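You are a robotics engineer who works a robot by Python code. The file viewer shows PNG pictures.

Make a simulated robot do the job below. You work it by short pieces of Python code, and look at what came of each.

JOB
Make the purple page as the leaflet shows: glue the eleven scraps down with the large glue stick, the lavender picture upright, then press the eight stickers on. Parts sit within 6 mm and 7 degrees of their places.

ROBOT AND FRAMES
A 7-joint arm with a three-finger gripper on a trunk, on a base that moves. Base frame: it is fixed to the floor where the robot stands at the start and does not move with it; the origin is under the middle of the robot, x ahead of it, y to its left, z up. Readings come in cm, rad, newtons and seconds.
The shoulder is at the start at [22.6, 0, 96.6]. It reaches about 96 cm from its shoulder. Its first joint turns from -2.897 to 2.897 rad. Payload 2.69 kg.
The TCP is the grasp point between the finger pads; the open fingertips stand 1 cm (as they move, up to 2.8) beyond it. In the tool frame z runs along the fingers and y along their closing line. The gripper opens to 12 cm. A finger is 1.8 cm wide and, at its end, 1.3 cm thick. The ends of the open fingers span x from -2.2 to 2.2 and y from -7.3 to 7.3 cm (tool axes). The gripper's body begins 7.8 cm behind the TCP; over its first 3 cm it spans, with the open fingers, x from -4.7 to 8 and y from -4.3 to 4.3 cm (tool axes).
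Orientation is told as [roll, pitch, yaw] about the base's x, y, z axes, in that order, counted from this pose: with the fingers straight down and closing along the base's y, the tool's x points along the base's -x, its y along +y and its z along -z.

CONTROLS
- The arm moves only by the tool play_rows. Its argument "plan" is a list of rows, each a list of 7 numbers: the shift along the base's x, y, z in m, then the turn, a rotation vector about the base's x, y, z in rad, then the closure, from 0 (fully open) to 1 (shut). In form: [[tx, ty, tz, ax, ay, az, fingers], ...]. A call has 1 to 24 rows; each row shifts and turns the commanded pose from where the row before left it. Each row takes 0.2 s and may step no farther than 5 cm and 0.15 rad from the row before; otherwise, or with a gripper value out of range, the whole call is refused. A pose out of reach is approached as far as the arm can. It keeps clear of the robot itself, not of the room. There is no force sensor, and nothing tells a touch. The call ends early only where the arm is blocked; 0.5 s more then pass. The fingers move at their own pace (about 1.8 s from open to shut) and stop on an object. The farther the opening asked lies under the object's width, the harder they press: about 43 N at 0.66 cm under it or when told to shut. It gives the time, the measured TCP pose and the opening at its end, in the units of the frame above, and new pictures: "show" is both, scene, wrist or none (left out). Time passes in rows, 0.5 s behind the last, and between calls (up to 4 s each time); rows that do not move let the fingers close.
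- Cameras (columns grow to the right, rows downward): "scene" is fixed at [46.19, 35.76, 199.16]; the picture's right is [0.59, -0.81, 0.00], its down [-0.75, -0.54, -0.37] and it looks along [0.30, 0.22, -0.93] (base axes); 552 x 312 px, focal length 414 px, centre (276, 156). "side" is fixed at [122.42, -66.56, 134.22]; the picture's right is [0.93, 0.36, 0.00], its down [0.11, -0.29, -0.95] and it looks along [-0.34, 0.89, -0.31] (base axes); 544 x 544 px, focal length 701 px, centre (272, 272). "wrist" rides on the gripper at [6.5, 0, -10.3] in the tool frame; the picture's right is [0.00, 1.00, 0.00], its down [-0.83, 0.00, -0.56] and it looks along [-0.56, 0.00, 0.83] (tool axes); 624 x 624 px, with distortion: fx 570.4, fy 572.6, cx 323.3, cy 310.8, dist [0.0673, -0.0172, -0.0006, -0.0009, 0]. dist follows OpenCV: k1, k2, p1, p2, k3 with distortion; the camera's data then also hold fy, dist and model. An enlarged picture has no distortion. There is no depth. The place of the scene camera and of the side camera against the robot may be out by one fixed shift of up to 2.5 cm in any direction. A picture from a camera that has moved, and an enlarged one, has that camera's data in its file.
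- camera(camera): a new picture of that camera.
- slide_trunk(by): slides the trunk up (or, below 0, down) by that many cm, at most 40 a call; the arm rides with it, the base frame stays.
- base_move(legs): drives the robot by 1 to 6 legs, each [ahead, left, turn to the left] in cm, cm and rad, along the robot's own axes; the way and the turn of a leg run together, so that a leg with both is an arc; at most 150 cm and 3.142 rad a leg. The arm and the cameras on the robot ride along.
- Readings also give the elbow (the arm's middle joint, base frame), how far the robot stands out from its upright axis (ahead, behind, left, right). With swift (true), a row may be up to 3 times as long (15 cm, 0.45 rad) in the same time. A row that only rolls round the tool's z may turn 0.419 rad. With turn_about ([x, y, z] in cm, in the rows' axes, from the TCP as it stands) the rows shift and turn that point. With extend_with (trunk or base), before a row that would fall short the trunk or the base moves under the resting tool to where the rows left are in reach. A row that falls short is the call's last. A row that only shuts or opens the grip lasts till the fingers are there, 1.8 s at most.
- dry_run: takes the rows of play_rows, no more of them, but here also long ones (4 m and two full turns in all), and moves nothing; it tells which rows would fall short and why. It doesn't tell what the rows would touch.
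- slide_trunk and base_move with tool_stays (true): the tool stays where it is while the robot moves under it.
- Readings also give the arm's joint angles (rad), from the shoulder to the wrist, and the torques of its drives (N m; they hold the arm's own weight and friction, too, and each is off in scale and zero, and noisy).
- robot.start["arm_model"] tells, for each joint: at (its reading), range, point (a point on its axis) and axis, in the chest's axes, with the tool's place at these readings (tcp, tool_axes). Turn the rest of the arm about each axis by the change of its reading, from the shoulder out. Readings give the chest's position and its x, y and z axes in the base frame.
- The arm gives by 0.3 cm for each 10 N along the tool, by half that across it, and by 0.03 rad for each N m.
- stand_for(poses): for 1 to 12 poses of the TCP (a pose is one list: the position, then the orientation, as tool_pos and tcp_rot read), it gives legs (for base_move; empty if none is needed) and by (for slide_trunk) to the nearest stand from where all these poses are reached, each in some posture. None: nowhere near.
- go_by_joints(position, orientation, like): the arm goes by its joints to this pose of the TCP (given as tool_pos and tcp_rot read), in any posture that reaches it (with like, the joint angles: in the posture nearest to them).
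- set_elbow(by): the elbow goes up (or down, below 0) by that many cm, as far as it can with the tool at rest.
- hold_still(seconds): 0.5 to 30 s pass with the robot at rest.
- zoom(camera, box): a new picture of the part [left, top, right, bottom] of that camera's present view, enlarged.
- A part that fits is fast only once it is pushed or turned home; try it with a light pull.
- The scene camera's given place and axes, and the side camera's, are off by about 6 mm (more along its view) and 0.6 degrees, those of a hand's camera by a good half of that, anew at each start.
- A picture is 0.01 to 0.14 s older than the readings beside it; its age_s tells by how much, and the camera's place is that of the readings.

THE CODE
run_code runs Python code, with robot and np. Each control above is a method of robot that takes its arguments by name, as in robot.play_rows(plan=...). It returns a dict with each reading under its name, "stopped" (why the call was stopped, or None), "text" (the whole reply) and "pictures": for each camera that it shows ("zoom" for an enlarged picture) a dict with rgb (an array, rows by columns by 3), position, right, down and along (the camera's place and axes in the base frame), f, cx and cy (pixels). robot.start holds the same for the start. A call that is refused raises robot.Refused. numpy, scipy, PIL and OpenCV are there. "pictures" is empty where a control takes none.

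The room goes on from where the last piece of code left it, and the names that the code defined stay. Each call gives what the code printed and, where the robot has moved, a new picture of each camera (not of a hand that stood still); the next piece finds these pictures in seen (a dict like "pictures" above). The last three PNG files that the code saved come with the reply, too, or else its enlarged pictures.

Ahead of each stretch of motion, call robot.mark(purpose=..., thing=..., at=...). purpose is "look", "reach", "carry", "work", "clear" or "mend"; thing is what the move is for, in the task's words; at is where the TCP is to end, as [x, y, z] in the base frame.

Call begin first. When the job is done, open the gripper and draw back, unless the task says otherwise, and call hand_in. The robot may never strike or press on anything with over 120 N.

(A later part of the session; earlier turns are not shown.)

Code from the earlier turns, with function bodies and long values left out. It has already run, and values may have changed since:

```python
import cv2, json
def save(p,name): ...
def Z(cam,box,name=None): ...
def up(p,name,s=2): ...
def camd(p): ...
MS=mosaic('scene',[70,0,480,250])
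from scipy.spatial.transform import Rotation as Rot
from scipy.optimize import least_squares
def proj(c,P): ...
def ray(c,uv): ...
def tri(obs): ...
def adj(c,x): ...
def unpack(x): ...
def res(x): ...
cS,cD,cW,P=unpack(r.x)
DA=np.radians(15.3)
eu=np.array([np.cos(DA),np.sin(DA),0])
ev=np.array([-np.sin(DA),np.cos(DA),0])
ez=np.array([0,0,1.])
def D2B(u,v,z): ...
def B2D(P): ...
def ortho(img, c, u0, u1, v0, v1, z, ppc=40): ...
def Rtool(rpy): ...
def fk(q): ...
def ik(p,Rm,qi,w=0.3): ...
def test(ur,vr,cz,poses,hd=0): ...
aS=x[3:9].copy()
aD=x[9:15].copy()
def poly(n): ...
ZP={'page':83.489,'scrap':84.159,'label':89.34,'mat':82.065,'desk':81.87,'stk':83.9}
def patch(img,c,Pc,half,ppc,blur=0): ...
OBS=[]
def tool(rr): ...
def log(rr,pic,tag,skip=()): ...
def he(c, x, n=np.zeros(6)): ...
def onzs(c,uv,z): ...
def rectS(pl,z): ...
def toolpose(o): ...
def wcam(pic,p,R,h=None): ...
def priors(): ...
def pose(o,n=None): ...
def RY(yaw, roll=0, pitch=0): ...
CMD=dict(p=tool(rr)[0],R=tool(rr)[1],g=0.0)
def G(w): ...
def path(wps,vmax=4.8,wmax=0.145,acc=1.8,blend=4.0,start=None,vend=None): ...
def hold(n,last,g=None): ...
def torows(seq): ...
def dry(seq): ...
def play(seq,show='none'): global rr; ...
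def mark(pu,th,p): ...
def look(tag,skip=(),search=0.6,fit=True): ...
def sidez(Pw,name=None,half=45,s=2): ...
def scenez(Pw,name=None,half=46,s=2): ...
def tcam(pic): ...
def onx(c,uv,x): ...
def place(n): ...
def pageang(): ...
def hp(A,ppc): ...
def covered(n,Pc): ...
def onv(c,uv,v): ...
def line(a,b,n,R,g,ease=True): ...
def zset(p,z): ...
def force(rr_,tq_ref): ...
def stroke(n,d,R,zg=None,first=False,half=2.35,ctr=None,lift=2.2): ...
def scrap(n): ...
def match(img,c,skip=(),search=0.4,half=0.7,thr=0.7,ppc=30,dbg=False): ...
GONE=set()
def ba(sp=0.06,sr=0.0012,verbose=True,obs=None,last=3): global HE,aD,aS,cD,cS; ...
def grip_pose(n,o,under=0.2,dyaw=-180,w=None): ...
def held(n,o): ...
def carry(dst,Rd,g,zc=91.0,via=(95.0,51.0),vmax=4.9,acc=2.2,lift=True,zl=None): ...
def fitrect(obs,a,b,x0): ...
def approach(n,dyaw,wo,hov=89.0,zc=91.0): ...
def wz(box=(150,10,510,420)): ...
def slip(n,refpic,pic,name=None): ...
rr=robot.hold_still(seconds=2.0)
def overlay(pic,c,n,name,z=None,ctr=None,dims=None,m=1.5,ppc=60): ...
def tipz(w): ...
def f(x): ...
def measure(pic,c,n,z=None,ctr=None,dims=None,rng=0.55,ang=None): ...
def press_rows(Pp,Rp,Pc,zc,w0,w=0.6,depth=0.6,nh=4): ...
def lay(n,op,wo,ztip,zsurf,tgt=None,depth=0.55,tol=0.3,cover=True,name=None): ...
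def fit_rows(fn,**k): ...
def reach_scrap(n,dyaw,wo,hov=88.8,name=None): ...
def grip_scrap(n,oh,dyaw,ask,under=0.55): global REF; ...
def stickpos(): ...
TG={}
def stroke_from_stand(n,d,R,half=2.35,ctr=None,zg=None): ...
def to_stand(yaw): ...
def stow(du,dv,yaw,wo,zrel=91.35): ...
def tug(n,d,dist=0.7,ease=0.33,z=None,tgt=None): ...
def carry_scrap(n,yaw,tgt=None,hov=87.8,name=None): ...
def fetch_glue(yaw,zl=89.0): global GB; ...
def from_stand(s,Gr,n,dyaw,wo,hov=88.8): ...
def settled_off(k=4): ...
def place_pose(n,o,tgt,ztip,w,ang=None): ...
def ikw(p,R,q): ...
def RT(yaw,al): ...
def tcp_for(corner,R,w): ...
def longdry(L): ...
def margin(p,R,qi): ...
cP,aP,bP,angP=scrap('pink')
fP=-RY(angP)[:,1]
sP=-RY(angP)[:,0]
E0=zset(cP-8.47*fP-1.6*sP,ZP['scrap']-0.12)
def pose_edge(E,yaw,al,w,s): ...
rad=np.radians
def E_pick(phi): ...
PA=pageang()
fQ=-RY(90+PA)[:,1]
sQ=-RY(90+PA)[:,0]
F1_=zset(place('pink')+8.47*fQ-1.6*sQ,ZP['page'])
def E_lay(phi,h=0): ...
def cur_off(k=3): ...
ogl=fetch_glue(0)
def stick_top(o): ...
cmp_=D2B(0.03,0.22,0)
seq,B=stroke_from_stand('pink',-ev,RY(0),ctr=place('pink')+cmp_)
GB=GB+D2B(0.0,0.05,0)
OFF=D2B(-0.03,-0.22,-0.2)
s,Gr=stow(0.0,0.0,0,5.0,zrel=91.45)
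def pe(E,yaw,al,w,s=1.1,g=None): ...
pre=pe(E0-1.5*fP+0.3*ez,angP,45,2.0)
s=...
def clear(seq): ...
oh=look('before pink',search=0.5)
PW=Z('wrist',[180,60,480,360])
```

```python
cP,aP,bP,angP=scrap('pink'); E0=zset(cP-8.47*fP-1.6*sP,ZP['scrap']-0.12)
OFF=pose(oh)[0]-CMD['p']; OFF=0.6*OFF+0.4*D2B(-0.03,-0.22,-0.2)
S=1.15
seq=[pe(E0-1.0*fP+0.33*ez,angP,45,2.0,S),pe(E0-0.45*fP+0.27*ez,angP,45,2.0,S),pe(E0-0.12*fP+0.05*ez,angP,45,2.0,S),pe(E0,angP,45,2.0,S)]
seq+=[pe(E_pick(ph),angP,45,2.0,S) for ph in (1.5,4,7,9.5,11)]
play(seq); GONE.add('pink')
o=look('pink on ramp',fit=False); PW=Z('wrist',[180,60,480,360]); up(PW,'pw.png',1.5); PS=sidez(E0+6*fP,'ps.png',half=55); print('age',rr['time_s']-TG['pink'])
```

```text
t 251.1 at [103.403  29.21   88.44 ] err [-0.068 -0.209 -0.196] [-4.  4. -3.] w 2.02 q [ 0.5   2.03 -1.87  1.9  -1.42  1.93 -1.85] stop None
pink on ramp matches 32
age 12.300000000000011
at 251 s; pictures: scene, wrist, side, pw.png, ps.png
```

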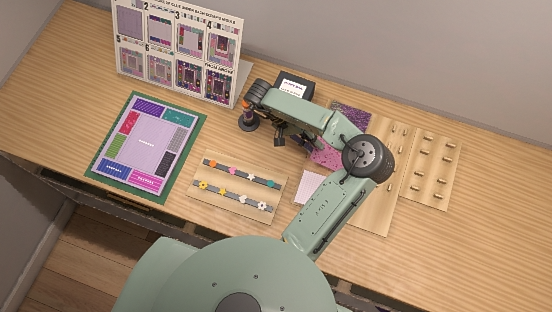

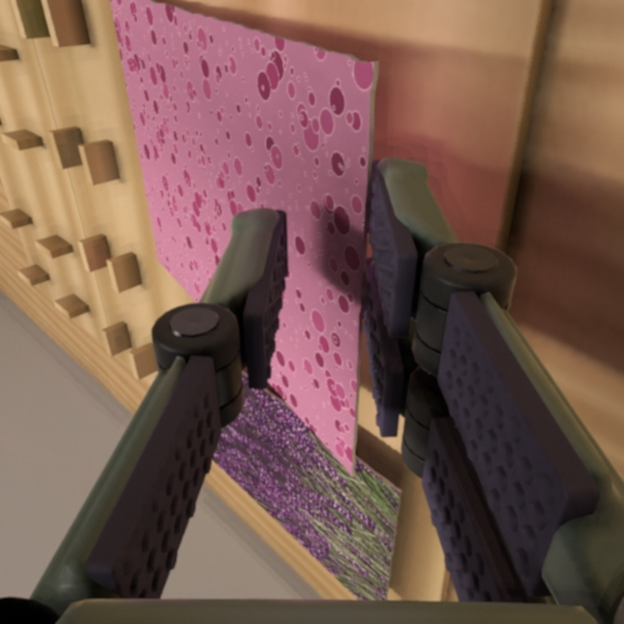

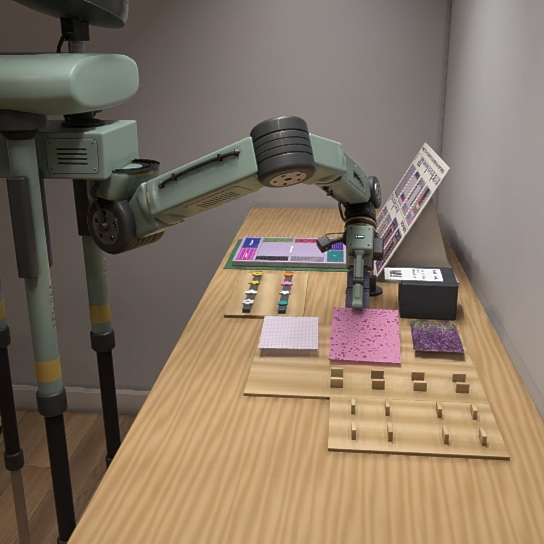

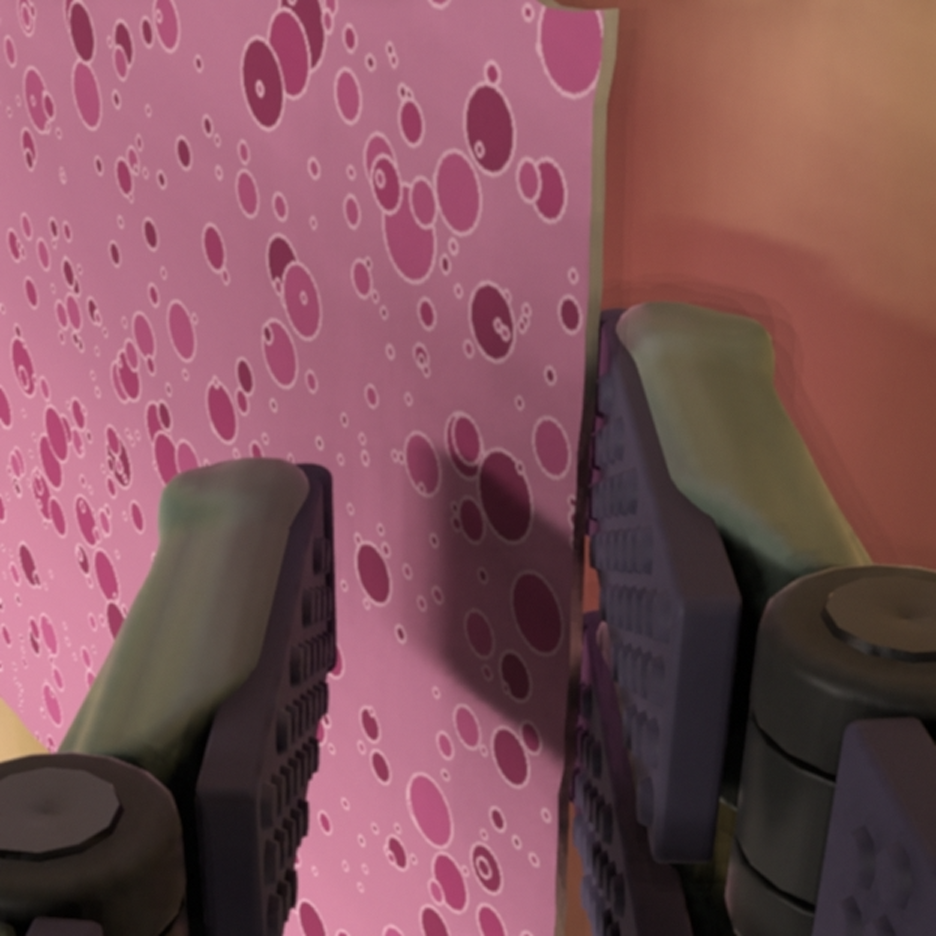

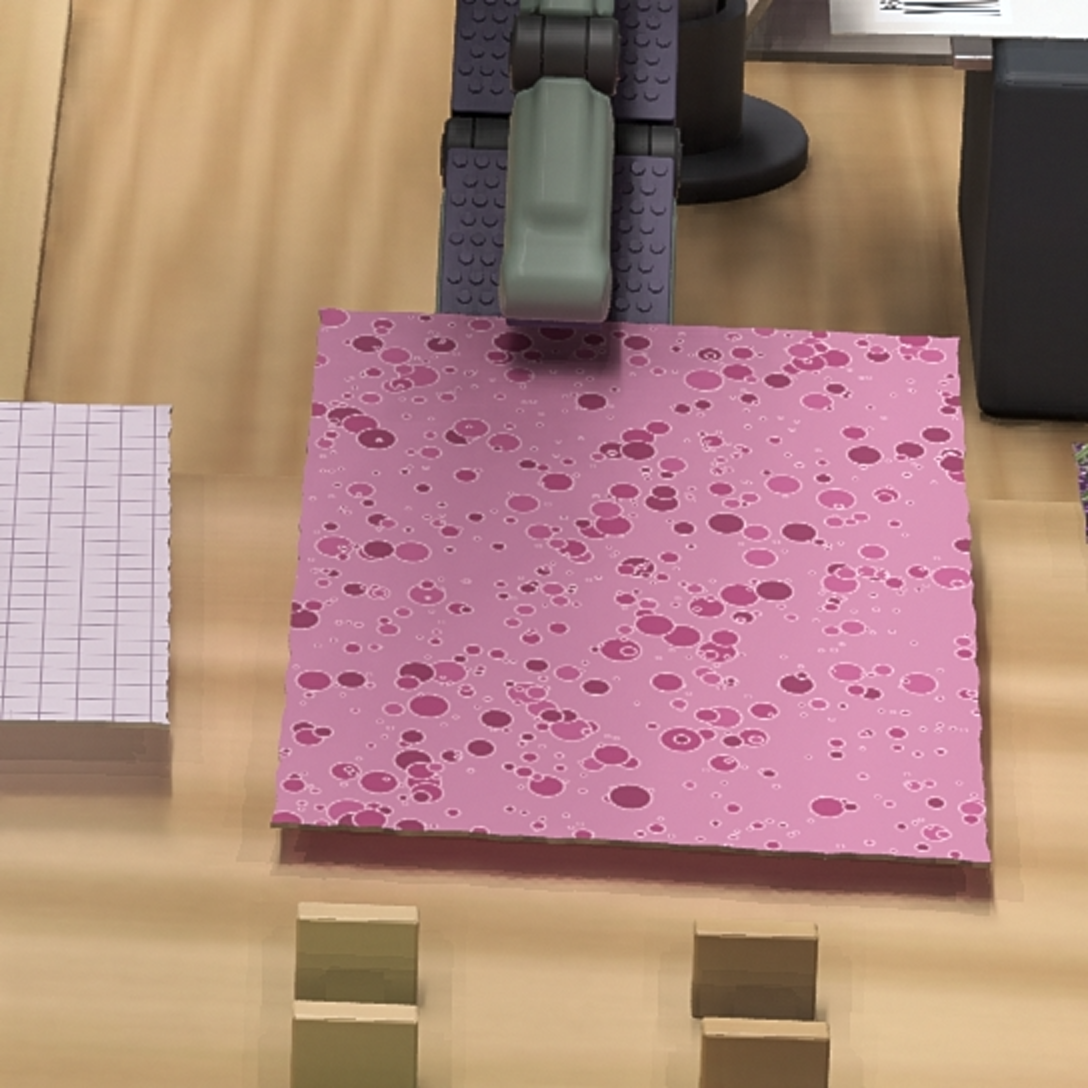

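```python
def patchP(img,c,Pc,ax,ay,half,ppc,blur):
    n=int(half*ppc); g=np.arange(-n,n+1)/ppc; U,V=np.meshgrid(g,g,indexing='ij')
    uv=(proj(c,Pc+U.reshape(-1,1)*ax+V.reshape(-1,1)*ay).reshape(2*n+1,2*n+1,2)-0.5).astype(np.float32)
    if uv.min()<1 or uv[...,0].max()>img.shape[1]-2 or uv[...,1].max()>img.shape[0]-2: return None
    return hp(cv2.GaussianBlur(cv2.remap(img,uv[...,0],uv[...,1],cv2.INTER_LINEAR).astype(np.float32),(0,0),blur*ppc),ppc)
def cardfit(n,views,c0,R0_,search=0.8,iters=2,half=0.9):
    cc,a,b,ang=scrap(n); Rr=Rot.from_euler('z',DA+np.radians(ang)).as_matrix(); ppc=25
    G_=[np.array([x,y,0]) for x in np.arange(-a/2+1.1,a/2-1.0,1.4) for y in np.arange(-b/2+1.1,b/2-1.0,1.4)]
    T=[patchP(MS['rgb'],cS,cc+Rr@g,Rr[:,0],Rr[:,1],half,ppc,0.06) for g in G_]; c,R=c0.copy(),R0_.copy()
    for it in range(iters):
        M=[]
        for vi,(pic,cam) in enumerate(views):
            for g,A in zip(G_,T):
                Pc=c+R@g
                if (Pc-cam['pos'])@cam['R'][2]<4: continue
                B=patchP(pic['rgb'],cam,Pc,R[:,0],R[:,1],half+search,ppc,0.06)
                if B is None: continue
                s=cv2.matchTemplate(B,A,cv2.TM_CCOEFF_NORMED); j,k=np.unravel_index(s.argmax(),s.shape)
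                if s[j,k]<0.62 or j in(0,s.shape[0]-1) or k in(0,s.shape[1]-1): continue
                dj=0.5*(s[j-1,k]-s[j+1,k])/(s[j-1,k]-2*s[j,k]+s[j+1,k]); dk=0.5*(s[j,k-1]-s[j,k+1])/(s[j,k-1]-2*s[j,k]+s[j,k+1]); m=(s.shape[0]-1)/2
                M.append((vi,g,proj(cam,Pc+R[:,0]*(j+dj-m)/ppc+R[:,1]*(k+dk-m)/ppc)[0]))
        def f(x):
            Rx=Rot.from_rotvec(x[3:]).as_matrix()@R; out=[x[:3]/30,x[3:]/3]
            for vi,(pic,cam) in enumerate(views):
                mm=[m for m in M if m[0]==vi]
                if mm: W=c+x[:3]+np.array([m[1] for m in mm])@Rx.T; out.append(((proj(cam,W)-np.array([m[2] for m in mm]))*(np.linalg.norm(W-cam['pos'],axis=1)/cam['f'])[:,None]/0.02).ravel())
            return np.concatenate(out)
        s=least_squares(f,np.zeros(6),loss='cauchy'); c=c+s.x[:3]; R=Rot.from_rotvec(s.x[3:]).as_matrix()@R; search=0.3
    print('matches',[sum(m[0]==vi for m in M) for vi in range(len(views))],'res',np.median(np.abs(s.fun[6:])).round(2)); return c,R
def card_from_edge(E,f,s_,phi):
    Y=-f*np.cos(rad(phi))+ez*np.sin(rad(phi)); Zc=np.cross(s_,Y); return E+1.6*s_-8.47*Y+0.12*Zc,np.column_stack([s_,Y,Zc])
ba(last=1); p,R=pose(o)
cK,RK=cardfit('pink',[(o['pic'],wcam(o['pic'],p,R)),(PS,adj(camd(PS),aD))],*card_from_edge(E_pick(11),fP,sP,11))
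def report(cK,RK,p,R):
    E=cK-1.6*RK[:,0]+8.47*RK[:,1]-0.12*RK[:,2]; F=cK-8.47*RK[:,1]-0.12*RK[:,2]
    print('phi %.1f'%np.degrees(np.arcsin(RK[2,1])),'edge in tool',(E-p)@R,'card axes in tool',(R.T@RK).round(3).tolist(),'far corners',B2D(F-6.05*RK[:,0]),B2D(F+6.05*RK[:,0]))
report(cK,RK,p,R)
```

```text
rms 0.39 HE [ 0.267 -0.079 -0.238] [-1.808 -1.529 12.207] Z [83.549 84.271 89.523 84.034] 0.025
  pink on ramp 32 [ 0.016  0.002 -0.029] [0.384 0.142 0.021]
matches [56, 86] res 0.16
phi 10.5 edge in tool [0.012 0.994 1.807] card axes in tool [[-1.0, 0.006, -0.001], [0.004, 0.565, -0.825], [-0.004, -0.825, -0.565]] far corners [98.407 12.146 83.35 ] [110.502  11.798  83.29 ]
at 251 s; pictures: none, as the robot has not moved
```

```python
import inspect
play(hold(2,(CMD['p'],CMD['R'],1.0)))
def cardviews(cc,wrist=True):
    a=sidez(cc,None,half=70); b=scenez(cc,None,half=60); V=[(a,adj(camd(a),aD)),(b,adj(camd(b),aS))]
    return V
o=look('pink pinched',fit=False,skip=('pink',))
p,R=pose(o)
V=cardviews(cK)
cK2,RK2=cardfit('pink',V+[(o['pic'],o['c'])],cK+0.3*fP+0.2*ez,RK)
report(cK2,RK2,p,R); print(B2D(cK2-cK), tipz(rr['gripper_width']))
s=sidez(p,'side.png',half=40); save(o['pic'],'w.png')
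print('age',rr['time_s']-TG['pink'])
```

```text
t 252.4 at [103.441  29.2    88.52 ] err [-0.029 -0.22  -0.116] [-15.  -0.  -7.] w 0.64 q [ 0.49  2.03 -1.88  1.9  -1.42  1.94 -1.85] stop None
pink pinched matches 21
matches [86, 17, 56] res 0.25
phi 14.2 edge in tool [-0.019  0.3    1.714] card axes in tool [[-1.0, 0.007, 0.001], [0.003, 0.499, -0.866], [-0.006, -0.866, -0.499]] far corners [98.371 11.93  82.969] [110.465  11.536  82.96 ]
[-0.016 -0.363  0.176] 2.6244444444444444
age 13.600000000000023
at 252 s; pictures: scene, wrist, side, side.png, w.png
```

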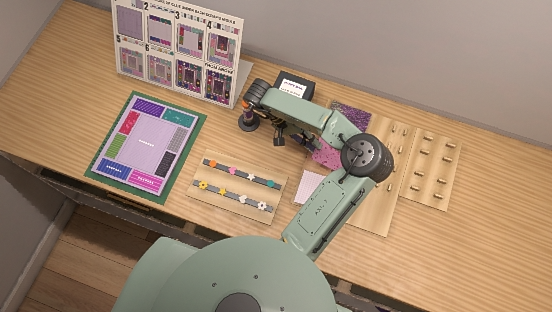

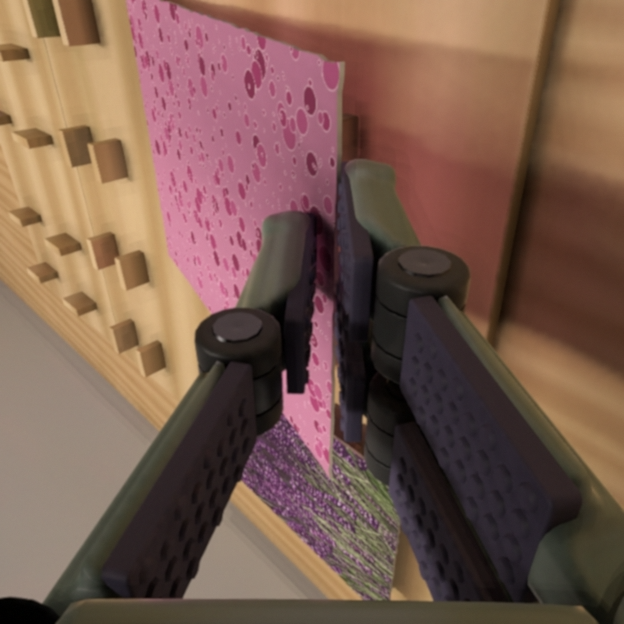

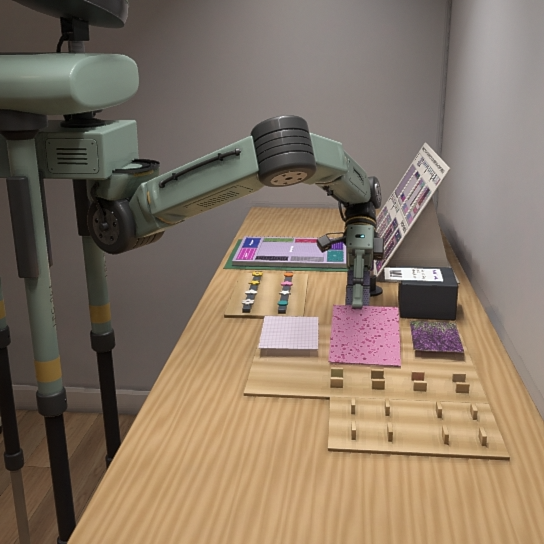

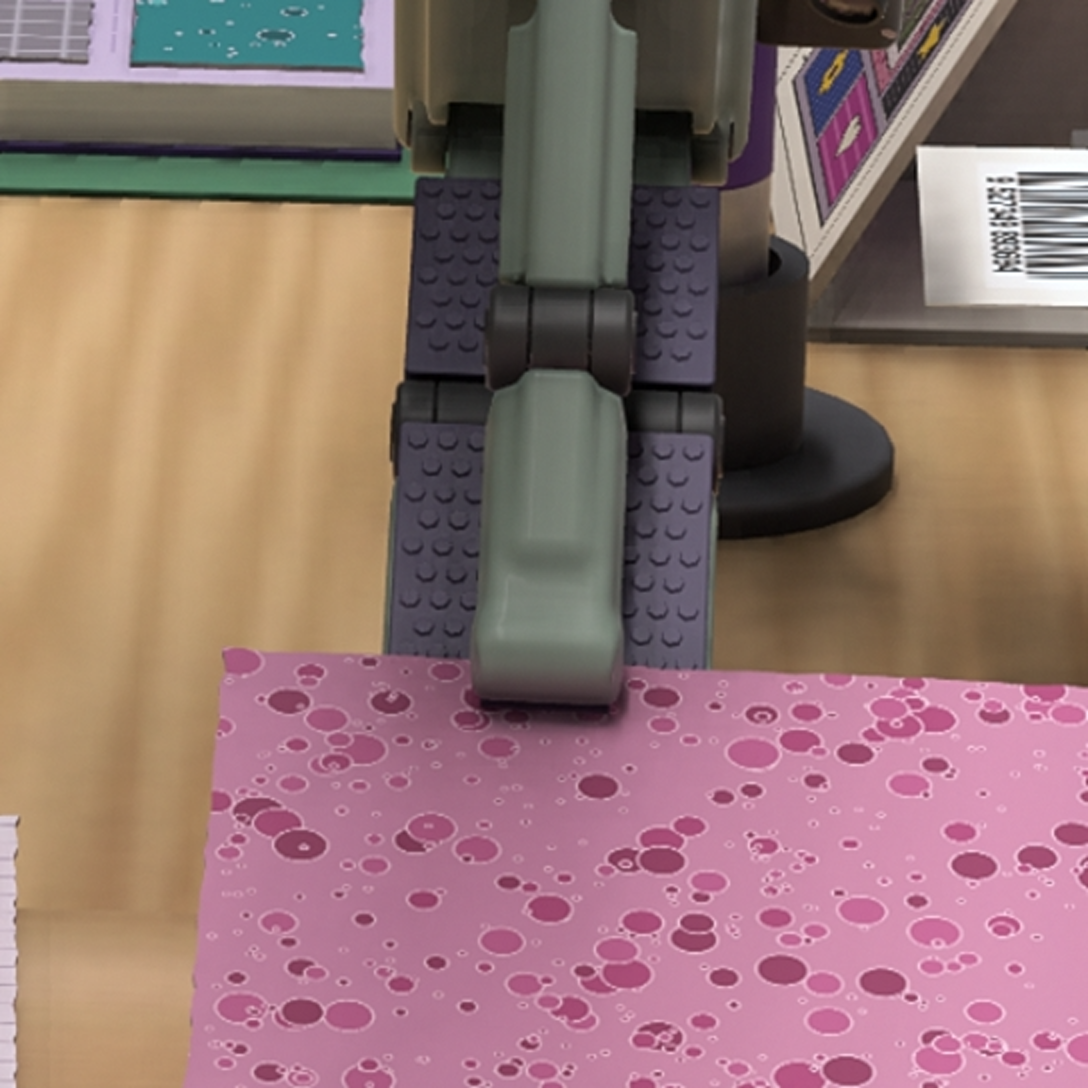

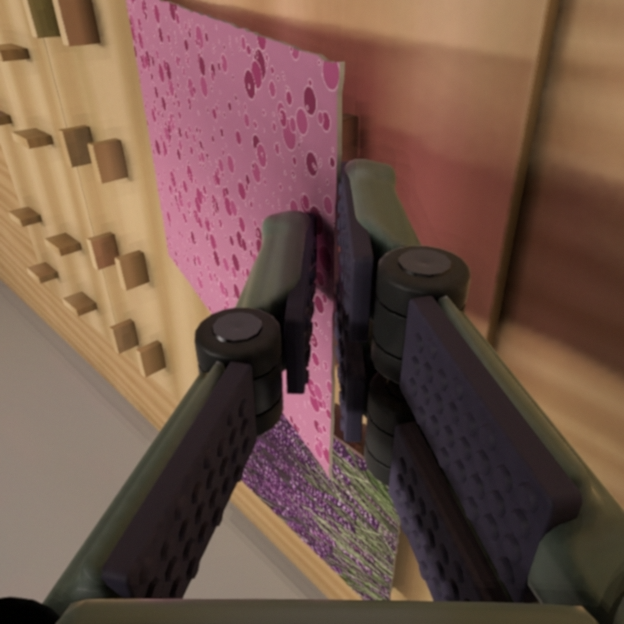

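```python
sh=0.4*fP; S2=0.9
W=[pe(E_pick(24)+sh,angP,47,0.5,S2,1.0),pe(E_pick(32)+sh,angP,49.5,0.4,S2,1.0),pe(E_pick(40)+sh,angP,52,0.3,S2,1.0),pe(E_pick(49)+sh,angP,54.5,0.2,S2,1.0),pe(E_pick(57)+sh,angP,57,0.1,S2,1.0),pe(zset(E_pick(57)+sh,101.6),angP+8,68,0.1,S2,1.0)]
seq=path(W,vmax=2.2,wmax=0.09,acc=0.7,blend=2)
print([B2D(w[0]) for w in W])
if 'every row' not in dry(seq): raise RuntimeError
PH=pe(E_lay(38,0.6),90+PA,38,0.1,S2,1.0)
mark('carry','pink scrap',PH[0]); play(seq)
o=look('pink lifted',fit=False,skip=('pink',)); p,R=pose(o)
Rk=R@np.array([[-1,0,0],[0,0,-1],[0,-1,0]]).T if False else R@np.column_stack([[-1,0,0],[0,0,-1],[0,-1,0]])
c0=p+R@np.array([0,0.06,1.7])+1.6*Rk[:,0]-8.47*Rk[:,1]+0.12*Rk[:,2]
V=cardviews(c0); cK3,RK3=cardfit('pink',V+[(o['pic'],o['c'])],c0,Rk)
report(cK3,RK3,p,R); print('age',rr['time_s']-TG['pink'])
s=sidez(c0,'side.png',half=70)
```

```text
[array([103.447,  28.694,  91.025]), array([103.412,  27.603,  93.097]), array([103.366,  26.179,  95.016]), array([103.305,  24.281,  96.919]), array([103.243,  22.361,  98.347]), array([103.154,  22.071, 103.328])]
12 rows: every row is in reach
t 255.1 at [103.107  21.878 103.1  ] err [-0.046 -0.193 -0.228] [-9. -1. -1.] w 0.13 q [ 1.02  2.08 -1.32  1.91 -1.28  1.9  -2.34] stop None
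pink lifted matches 4
matches [86, 37, 0] res 0.15
phi 67.6 edge in tool [-0.074  0.063  1.646] card axes in tool [[-1.0, 0.001, 0.001], [-0.001, -0.001, -1.0], [-0.001, -1.0, 0.001]] far corners [99.406 14.439 85.844] [111.437  15.725  85.843]
age 16.30000000000001
at 255 s; pictures: scene, wrist, side, side.png
```

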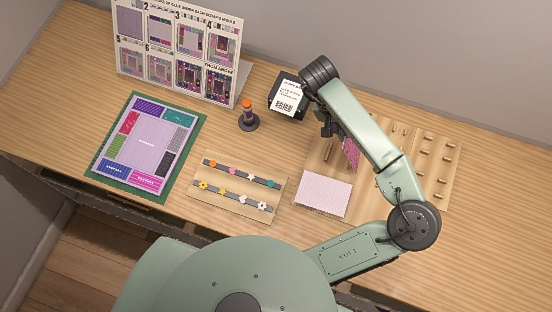

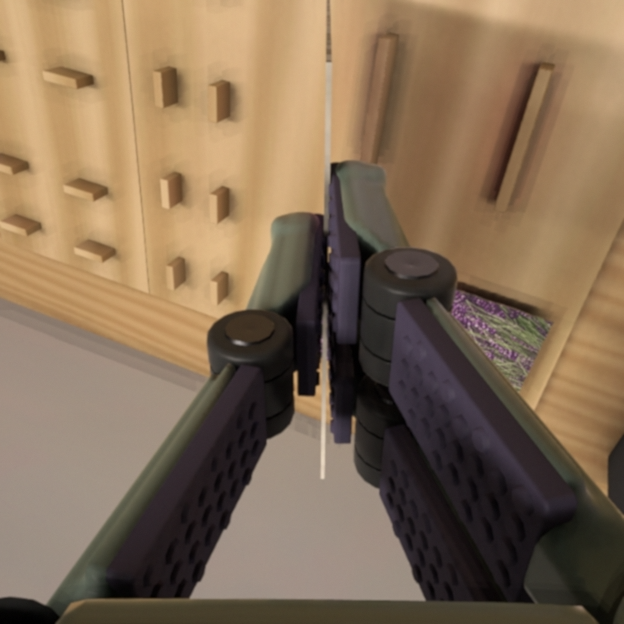

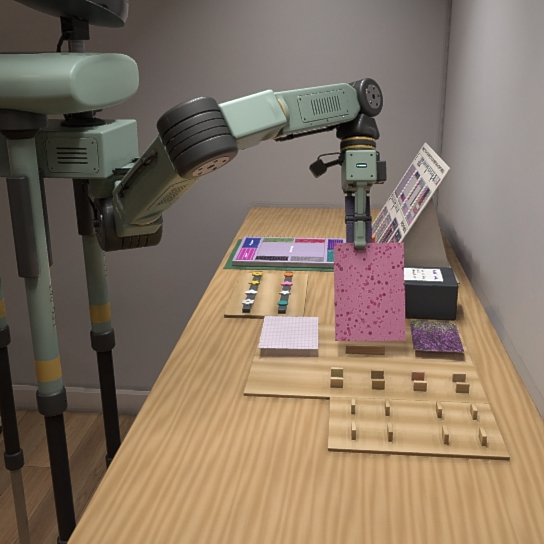

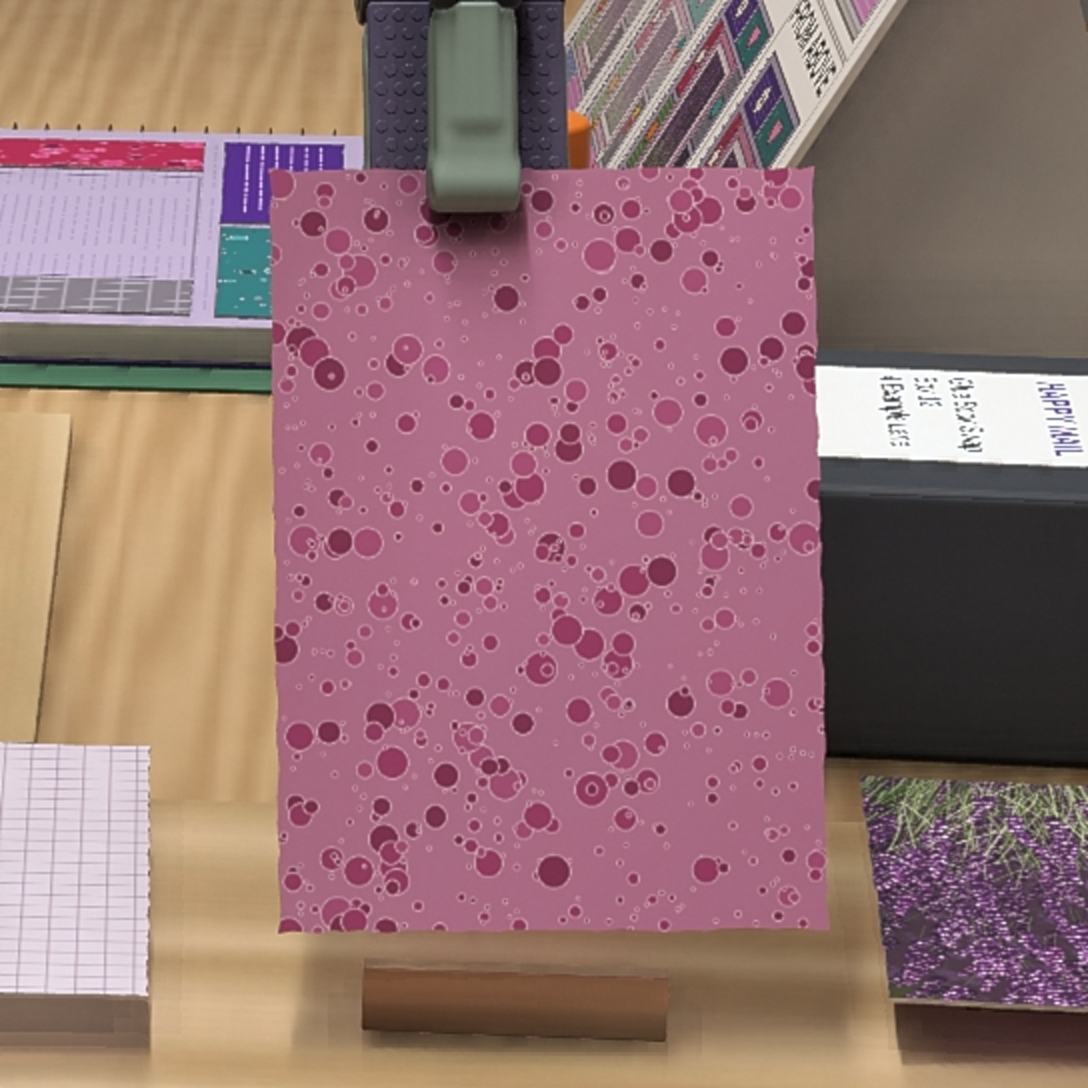

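```python
S2=0.92; dx=-0.07*sQ
W=[pe(D2B(95,35,101.8),35,68,0.1,S2,1.0),pe(D2B(90,55,101.8),70,68,0.1,S2,1.0),pe(E_lay(55,2.0)+dx,90+PA,55,0.1,S2,1.0),pe(E_lay(38,0.7)+dx,90+PA,38,0.1,S2,1.0)]
seq=path(W,vmax=4.2,wmax=0.125,acc=1.0,blend=5)
# clearance of the scrap's corners
cin=np.array([[-0.074-1.6+sx*6.05,0.06,1.646+L] for sx in(-1,1) for L in (0,16.94)])
sp=stickpos()
for p_,R_,g_ in seq:
    C=p_+OFF+cin@R_.T; print(B2D(p_).round(1),'zmin %.1f'%C[:,2].min(),'stick %.1f'%np.hypot(*(C-sp)[:,:2].T).min(), 'umax %.1f'%B2D(C)[:,0].max())
dry(seq)
```

```text
[102.9  22.5 103.3] zmin 85.9 stick 28.9 umax 111.3
[102.1  23.8 103.4] zmin 85.9 stick 27.2 umax 110.8
[100.8  25.8 103.4] zmin 86.0 stick 24.4 umax 109.9
[ 99.1  28.6 103.4] zmin 86.0 stick 20.7 umax 108.6
[ 97.1  31.9 103.5] zmin 86.0 stick 16.7 umax 107.0
[ 95.3  35.4 103.5] zmin 86.1 stick 13.0 umax 105.4
[ 93.9  39.1 103.5] zmin 86.1 stick 9.9 umax 104.2
[ 92.8  43.  103.5] zmin 86.1 stick 8.0 umax 103.0
[ 91.8  46.9 103.5] zmin 86.1 stick 4.8 umax 101.8
[ 90.7  50.9 103.5] zmin 86.1 stick 6.4 umax 100.4
[ 89.8  54.8 103.4] zmin 86.0 stick 10.8 umax 98.9
[ 88.9  58.8 103.1] zmin 85.9 stick 11.4 umax 98.3
[ 88.1  62.8 102.6] zmin 85.8 stick 12.2 umax 97.8
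[ 87.3  66.8 102.1] zmin 85.6 stick 14.4 umax 97.3
[ 86.5  70.7 101.6] zmin 85.6 stick 17.6 umax 96.8
[ 85.6  74.1 100.9] zmin 85.3 stick 20.8 umax 96.0
[84.3 75.9 99.5] zmin 85.0 stick 22.5 umax 96.0
[83.1 76.2 98. ] zmin 84.6 stick 22.7 umax 96.1
[82.1 76.2 96.8] zmin 84.4 stick 22.7 umax 96.0
[81.6 76.2 96.1] zmin 84.3 stick 22.8 umax 96.0
[81.4 76.2 95.9] zmin 84.2 stick 22.8 umax 96.0
21 rows: every row is in reach
at 255 s; pictures: scene, wrist, side
```

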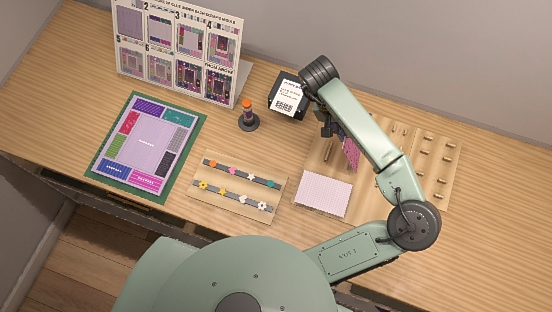

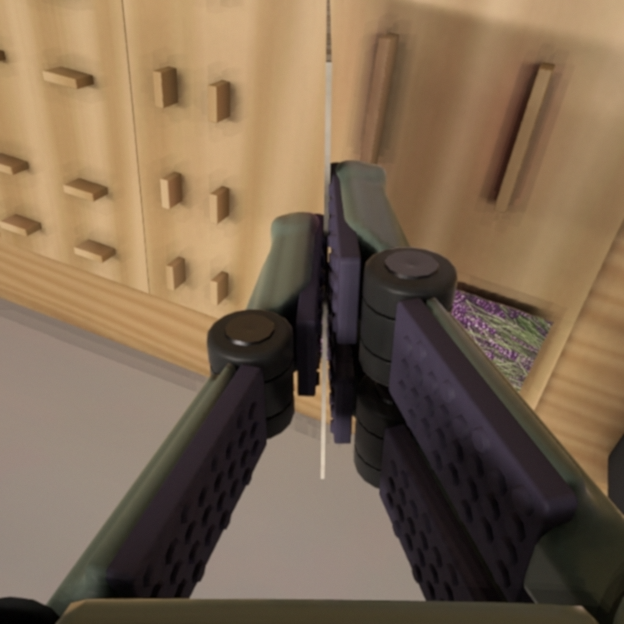

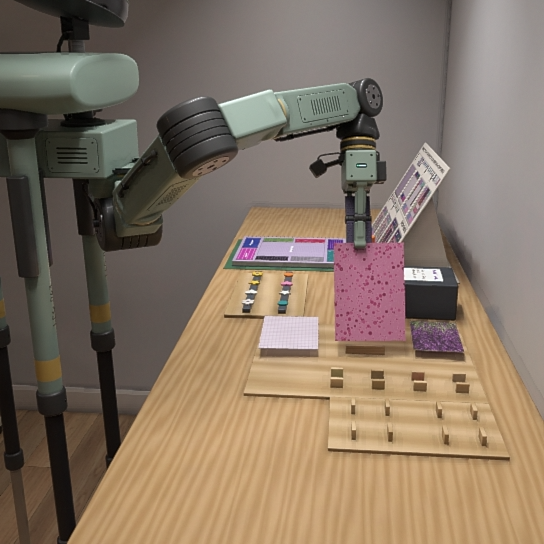

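```python
W=[pe(D2B(94,35,101.8),35,68,0.1,S2,1.0),pe(D2B(89,55,101.8),70,68,0.1,S2,1.0),pe(E_lay(55,2.0)+dx,90+PA,55,0.1,S2,1.0),pe(E_lay(38,0.7)+dx,90+PA,38,0.1,S2,1.0)]
seq=path(W,vmax=4.2,wmax=0.125,acc=1.0,blend=5)
if 'every row' not in dry(seq): raise RuntimeError
mark('carry','pink scrap',pe(E_lay(6),90+PA,45,2.0,S2)[0]); play(seq)
o=look('pink hover',fit=False,skip=('pink',)); p,R=pose(o)
Rk=R@np.column_stack([[-1,0,0],[0,0,-1],[0,-1,0]])
c0=p+R@np.array([-0.07,0.06,1.65])+1.6*Rk[:,0]-8.47*Rk[:,1]+0.12*Rk[:,2]
V=cardviews(c0); cK4,RK4=cardfit('pink',V,c0,Rk)
report(cK4,RK4,p,R); print('age',rr['time_s']-TG['pink'],'target',B2D(place('pink')),B2D(F1_+1.6*sQ))
s=sidez(c0,'side.png',half=45); s2=scenez(c0,'scene.png',half=46)
```

```text
21 rows: every row is in reach
t 259.6 at [81.501 76.029 95.72 ] err [ 0.069 -0.177 -0.166] [0. 4. 2.] w 0.13 q [-0.6   2.06 -1.76  1.87 -1.78  1.91 -2.39] stop None
pink hover matches 8
matches [77, 49] res 0.21
phi 38.6 edge in tool [0.033 0.004 1.595] card axes in tool [[-1.0, 0.003, -0.001], [0.001, -0.006, -1.0], [-0.003, -1.0, 0.006]] far corners [95.948 71.676 84.089] [95.862 83.775 84.126]
age 20.80000000000004 target [87.478 77.719 83.549] [95.944 77.75  83.538]
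at 260 s; pictures: scene, wrist, side, side.png, scene.png
```

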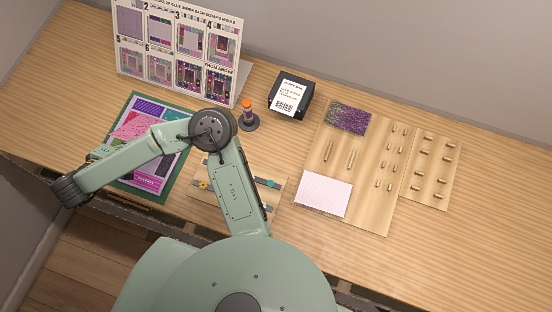

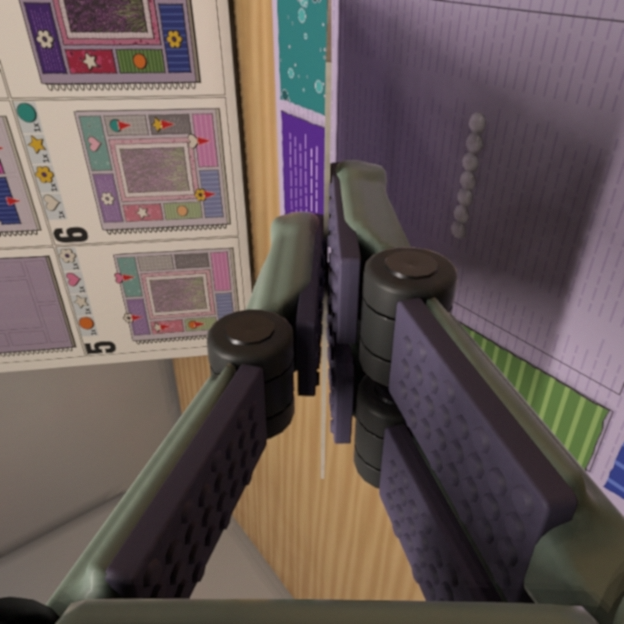

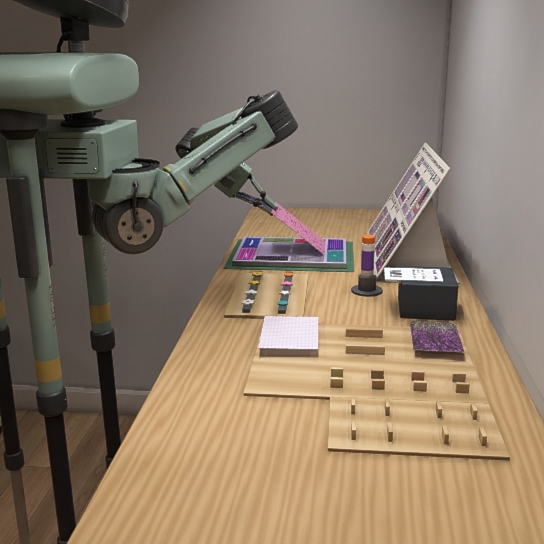

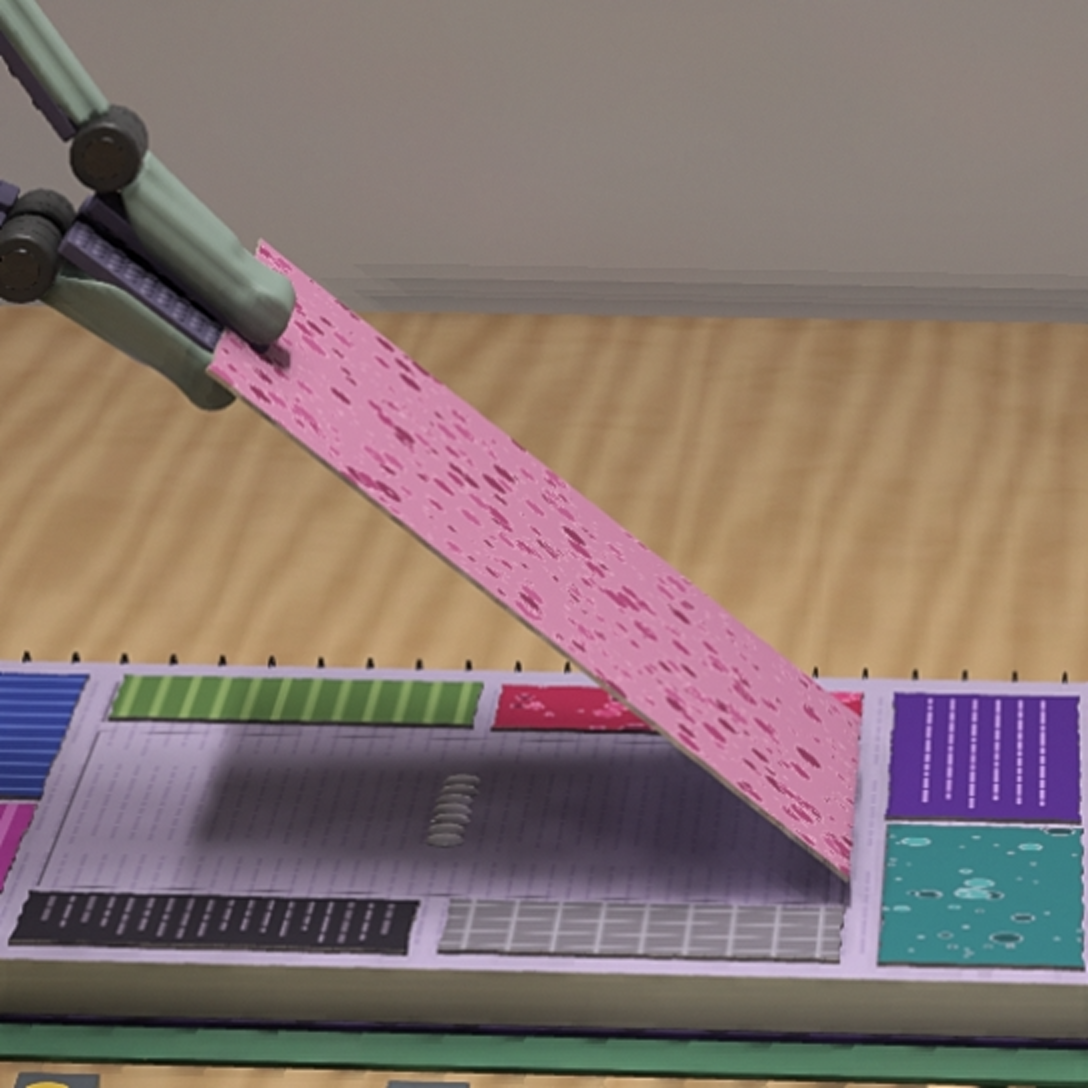

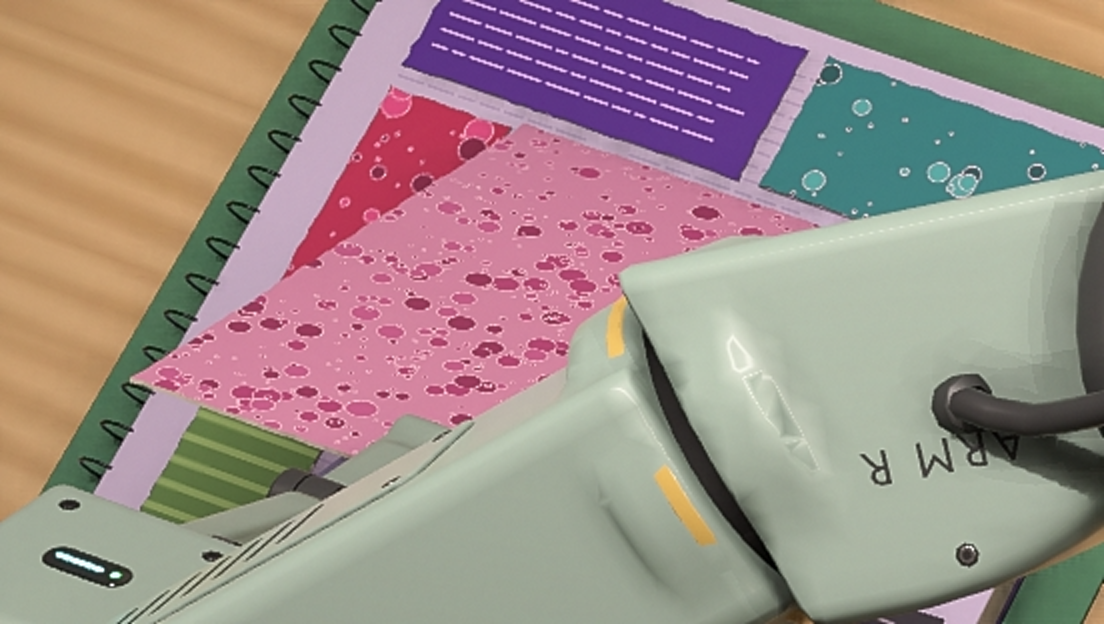

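```python
Fn=cK4-8.47*RK4[:,1]-0.12*RK4[:,2]; En=cK4-1.6*RK4[:,0]+8.47*RK4[:,1]-0.12*RK4[:,2]
dl=(F1_+1.6*sQ)-Fn-0.03*fQ; print('delta',B2D(dl))
Pt=CMD['p']+dl-[0,0,0.02]; Rt_=CMD['R']
OFFc=pose_edge(En+dl,90+PA,38,0.13,0.95)[0]-Pt; print('OFFc',B2D(OFFc))
def pl(E,al,w,s): 
    p,R=pose_edge(E,90+PA,al,w,s); return (p-OFFc,R,G(w))
seq=[((CMD['p']+Pt)/2-[0,0,0.1],Rt_,1.0),(Pt,Rt_,1.0),(Pt,Rt_,1.0),(Pt,Rt_,G(2.0))]
# where the edge lies on the pad once the fingers are open
Et=E_lay(35.1); print('edge in tool after opening',(Et-(Pt+OFFc))@Rt_, 's',tipz(2.0)-((Et-(Pt+OFFc))@Rt_)[2])
W=[pl(E_lay(ph),al,2.0,s) for ph,al,s in [(31,38.6,1.02),(26,39.4,0.97),(21,40.2,0.93),(16,41,0.89),(12,41.6,0.86),(8,42,0.85)]]
seq2=path(W,vmax=1.6,acc=0.5,blend=0.7,start=seq[-1]); 
print([B2D(w[0]).round(2) for w in [seq[-1]]+W])
if 'every row' not in dry(seq+seq2): raise RuntimeError
play(seq); play(seq2)
o=look('pink low',fit=False,skip=('pink',)); p,R=pose(o)
c0,Rk=card_from_edge(E_lay(8),fQ,sQ,8)
V=cardviews(c0); cK5,RK5=cardfit('pink',V+[(o['pic'],o['c'])],c0,Rk)
report(cK5,RK5,p,R); print('age',rr['time_s']-TG['pink'],'target',B2D(place('pink')),B2D(F1_+1.6*sQ))
s=sidez(c0-3*eu,'side.png',half=45); s2=scenez(c0,'scene.png',half=46)
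```

```text
delta [ 0.009  0.024 -0.569]
OFFc [ 0.012 -0.211 -0.151]
edge in tool after opening [-0.086  1.08   1.651] s 1.096769699242946
[array([81.44, 76.23, 95.3 ]), array([80.69, 76.31, 94.27]), array([79.97, 76.31, 93.02]), array([79.38, 76.31, 91.7 ]), array([78.91, 76.31, 90.33]), array([78.62, 76.31, 89.21]), array([78.42, 76.31, 88.06])]
13 rows: every row is in reach
t 260.9 at [81.416 76.062 95.06 ] err [-0.025 -0.168 -0.237] [ 6. -3. -1.] w 1.98 q [-0.6   2.06 -1.78  1.87 -1.79  1.91 -2.38] stop None
t 263.0 at [78.451 76.251 87.76 ] err [ 0.031 -0.056 -0.299] [ 1. -5. -2.] w 1.98 q [-0.68  1.95 -1.85  1.88 -1.81  1.87 -2.26] stop None
pink low matches 0
matches [76, 43, 55] res 0.47
phi 7.2 edge in tool [0.066 0.947 2.107] card axes in tool [[-1.0, 0.002, -0.001], [0.002, 0.566, -0.824], [-0.001, -0.824, -0.566]] far corners [96.114 71.801 83.546] [96.064 83.901 83.533]
age 24.200000000000017 target [87.478 77.719 83.549] [95.944 77.75  83.538]
at 263 s; pictures: scene, wrist, side, side.png, scene.png
```

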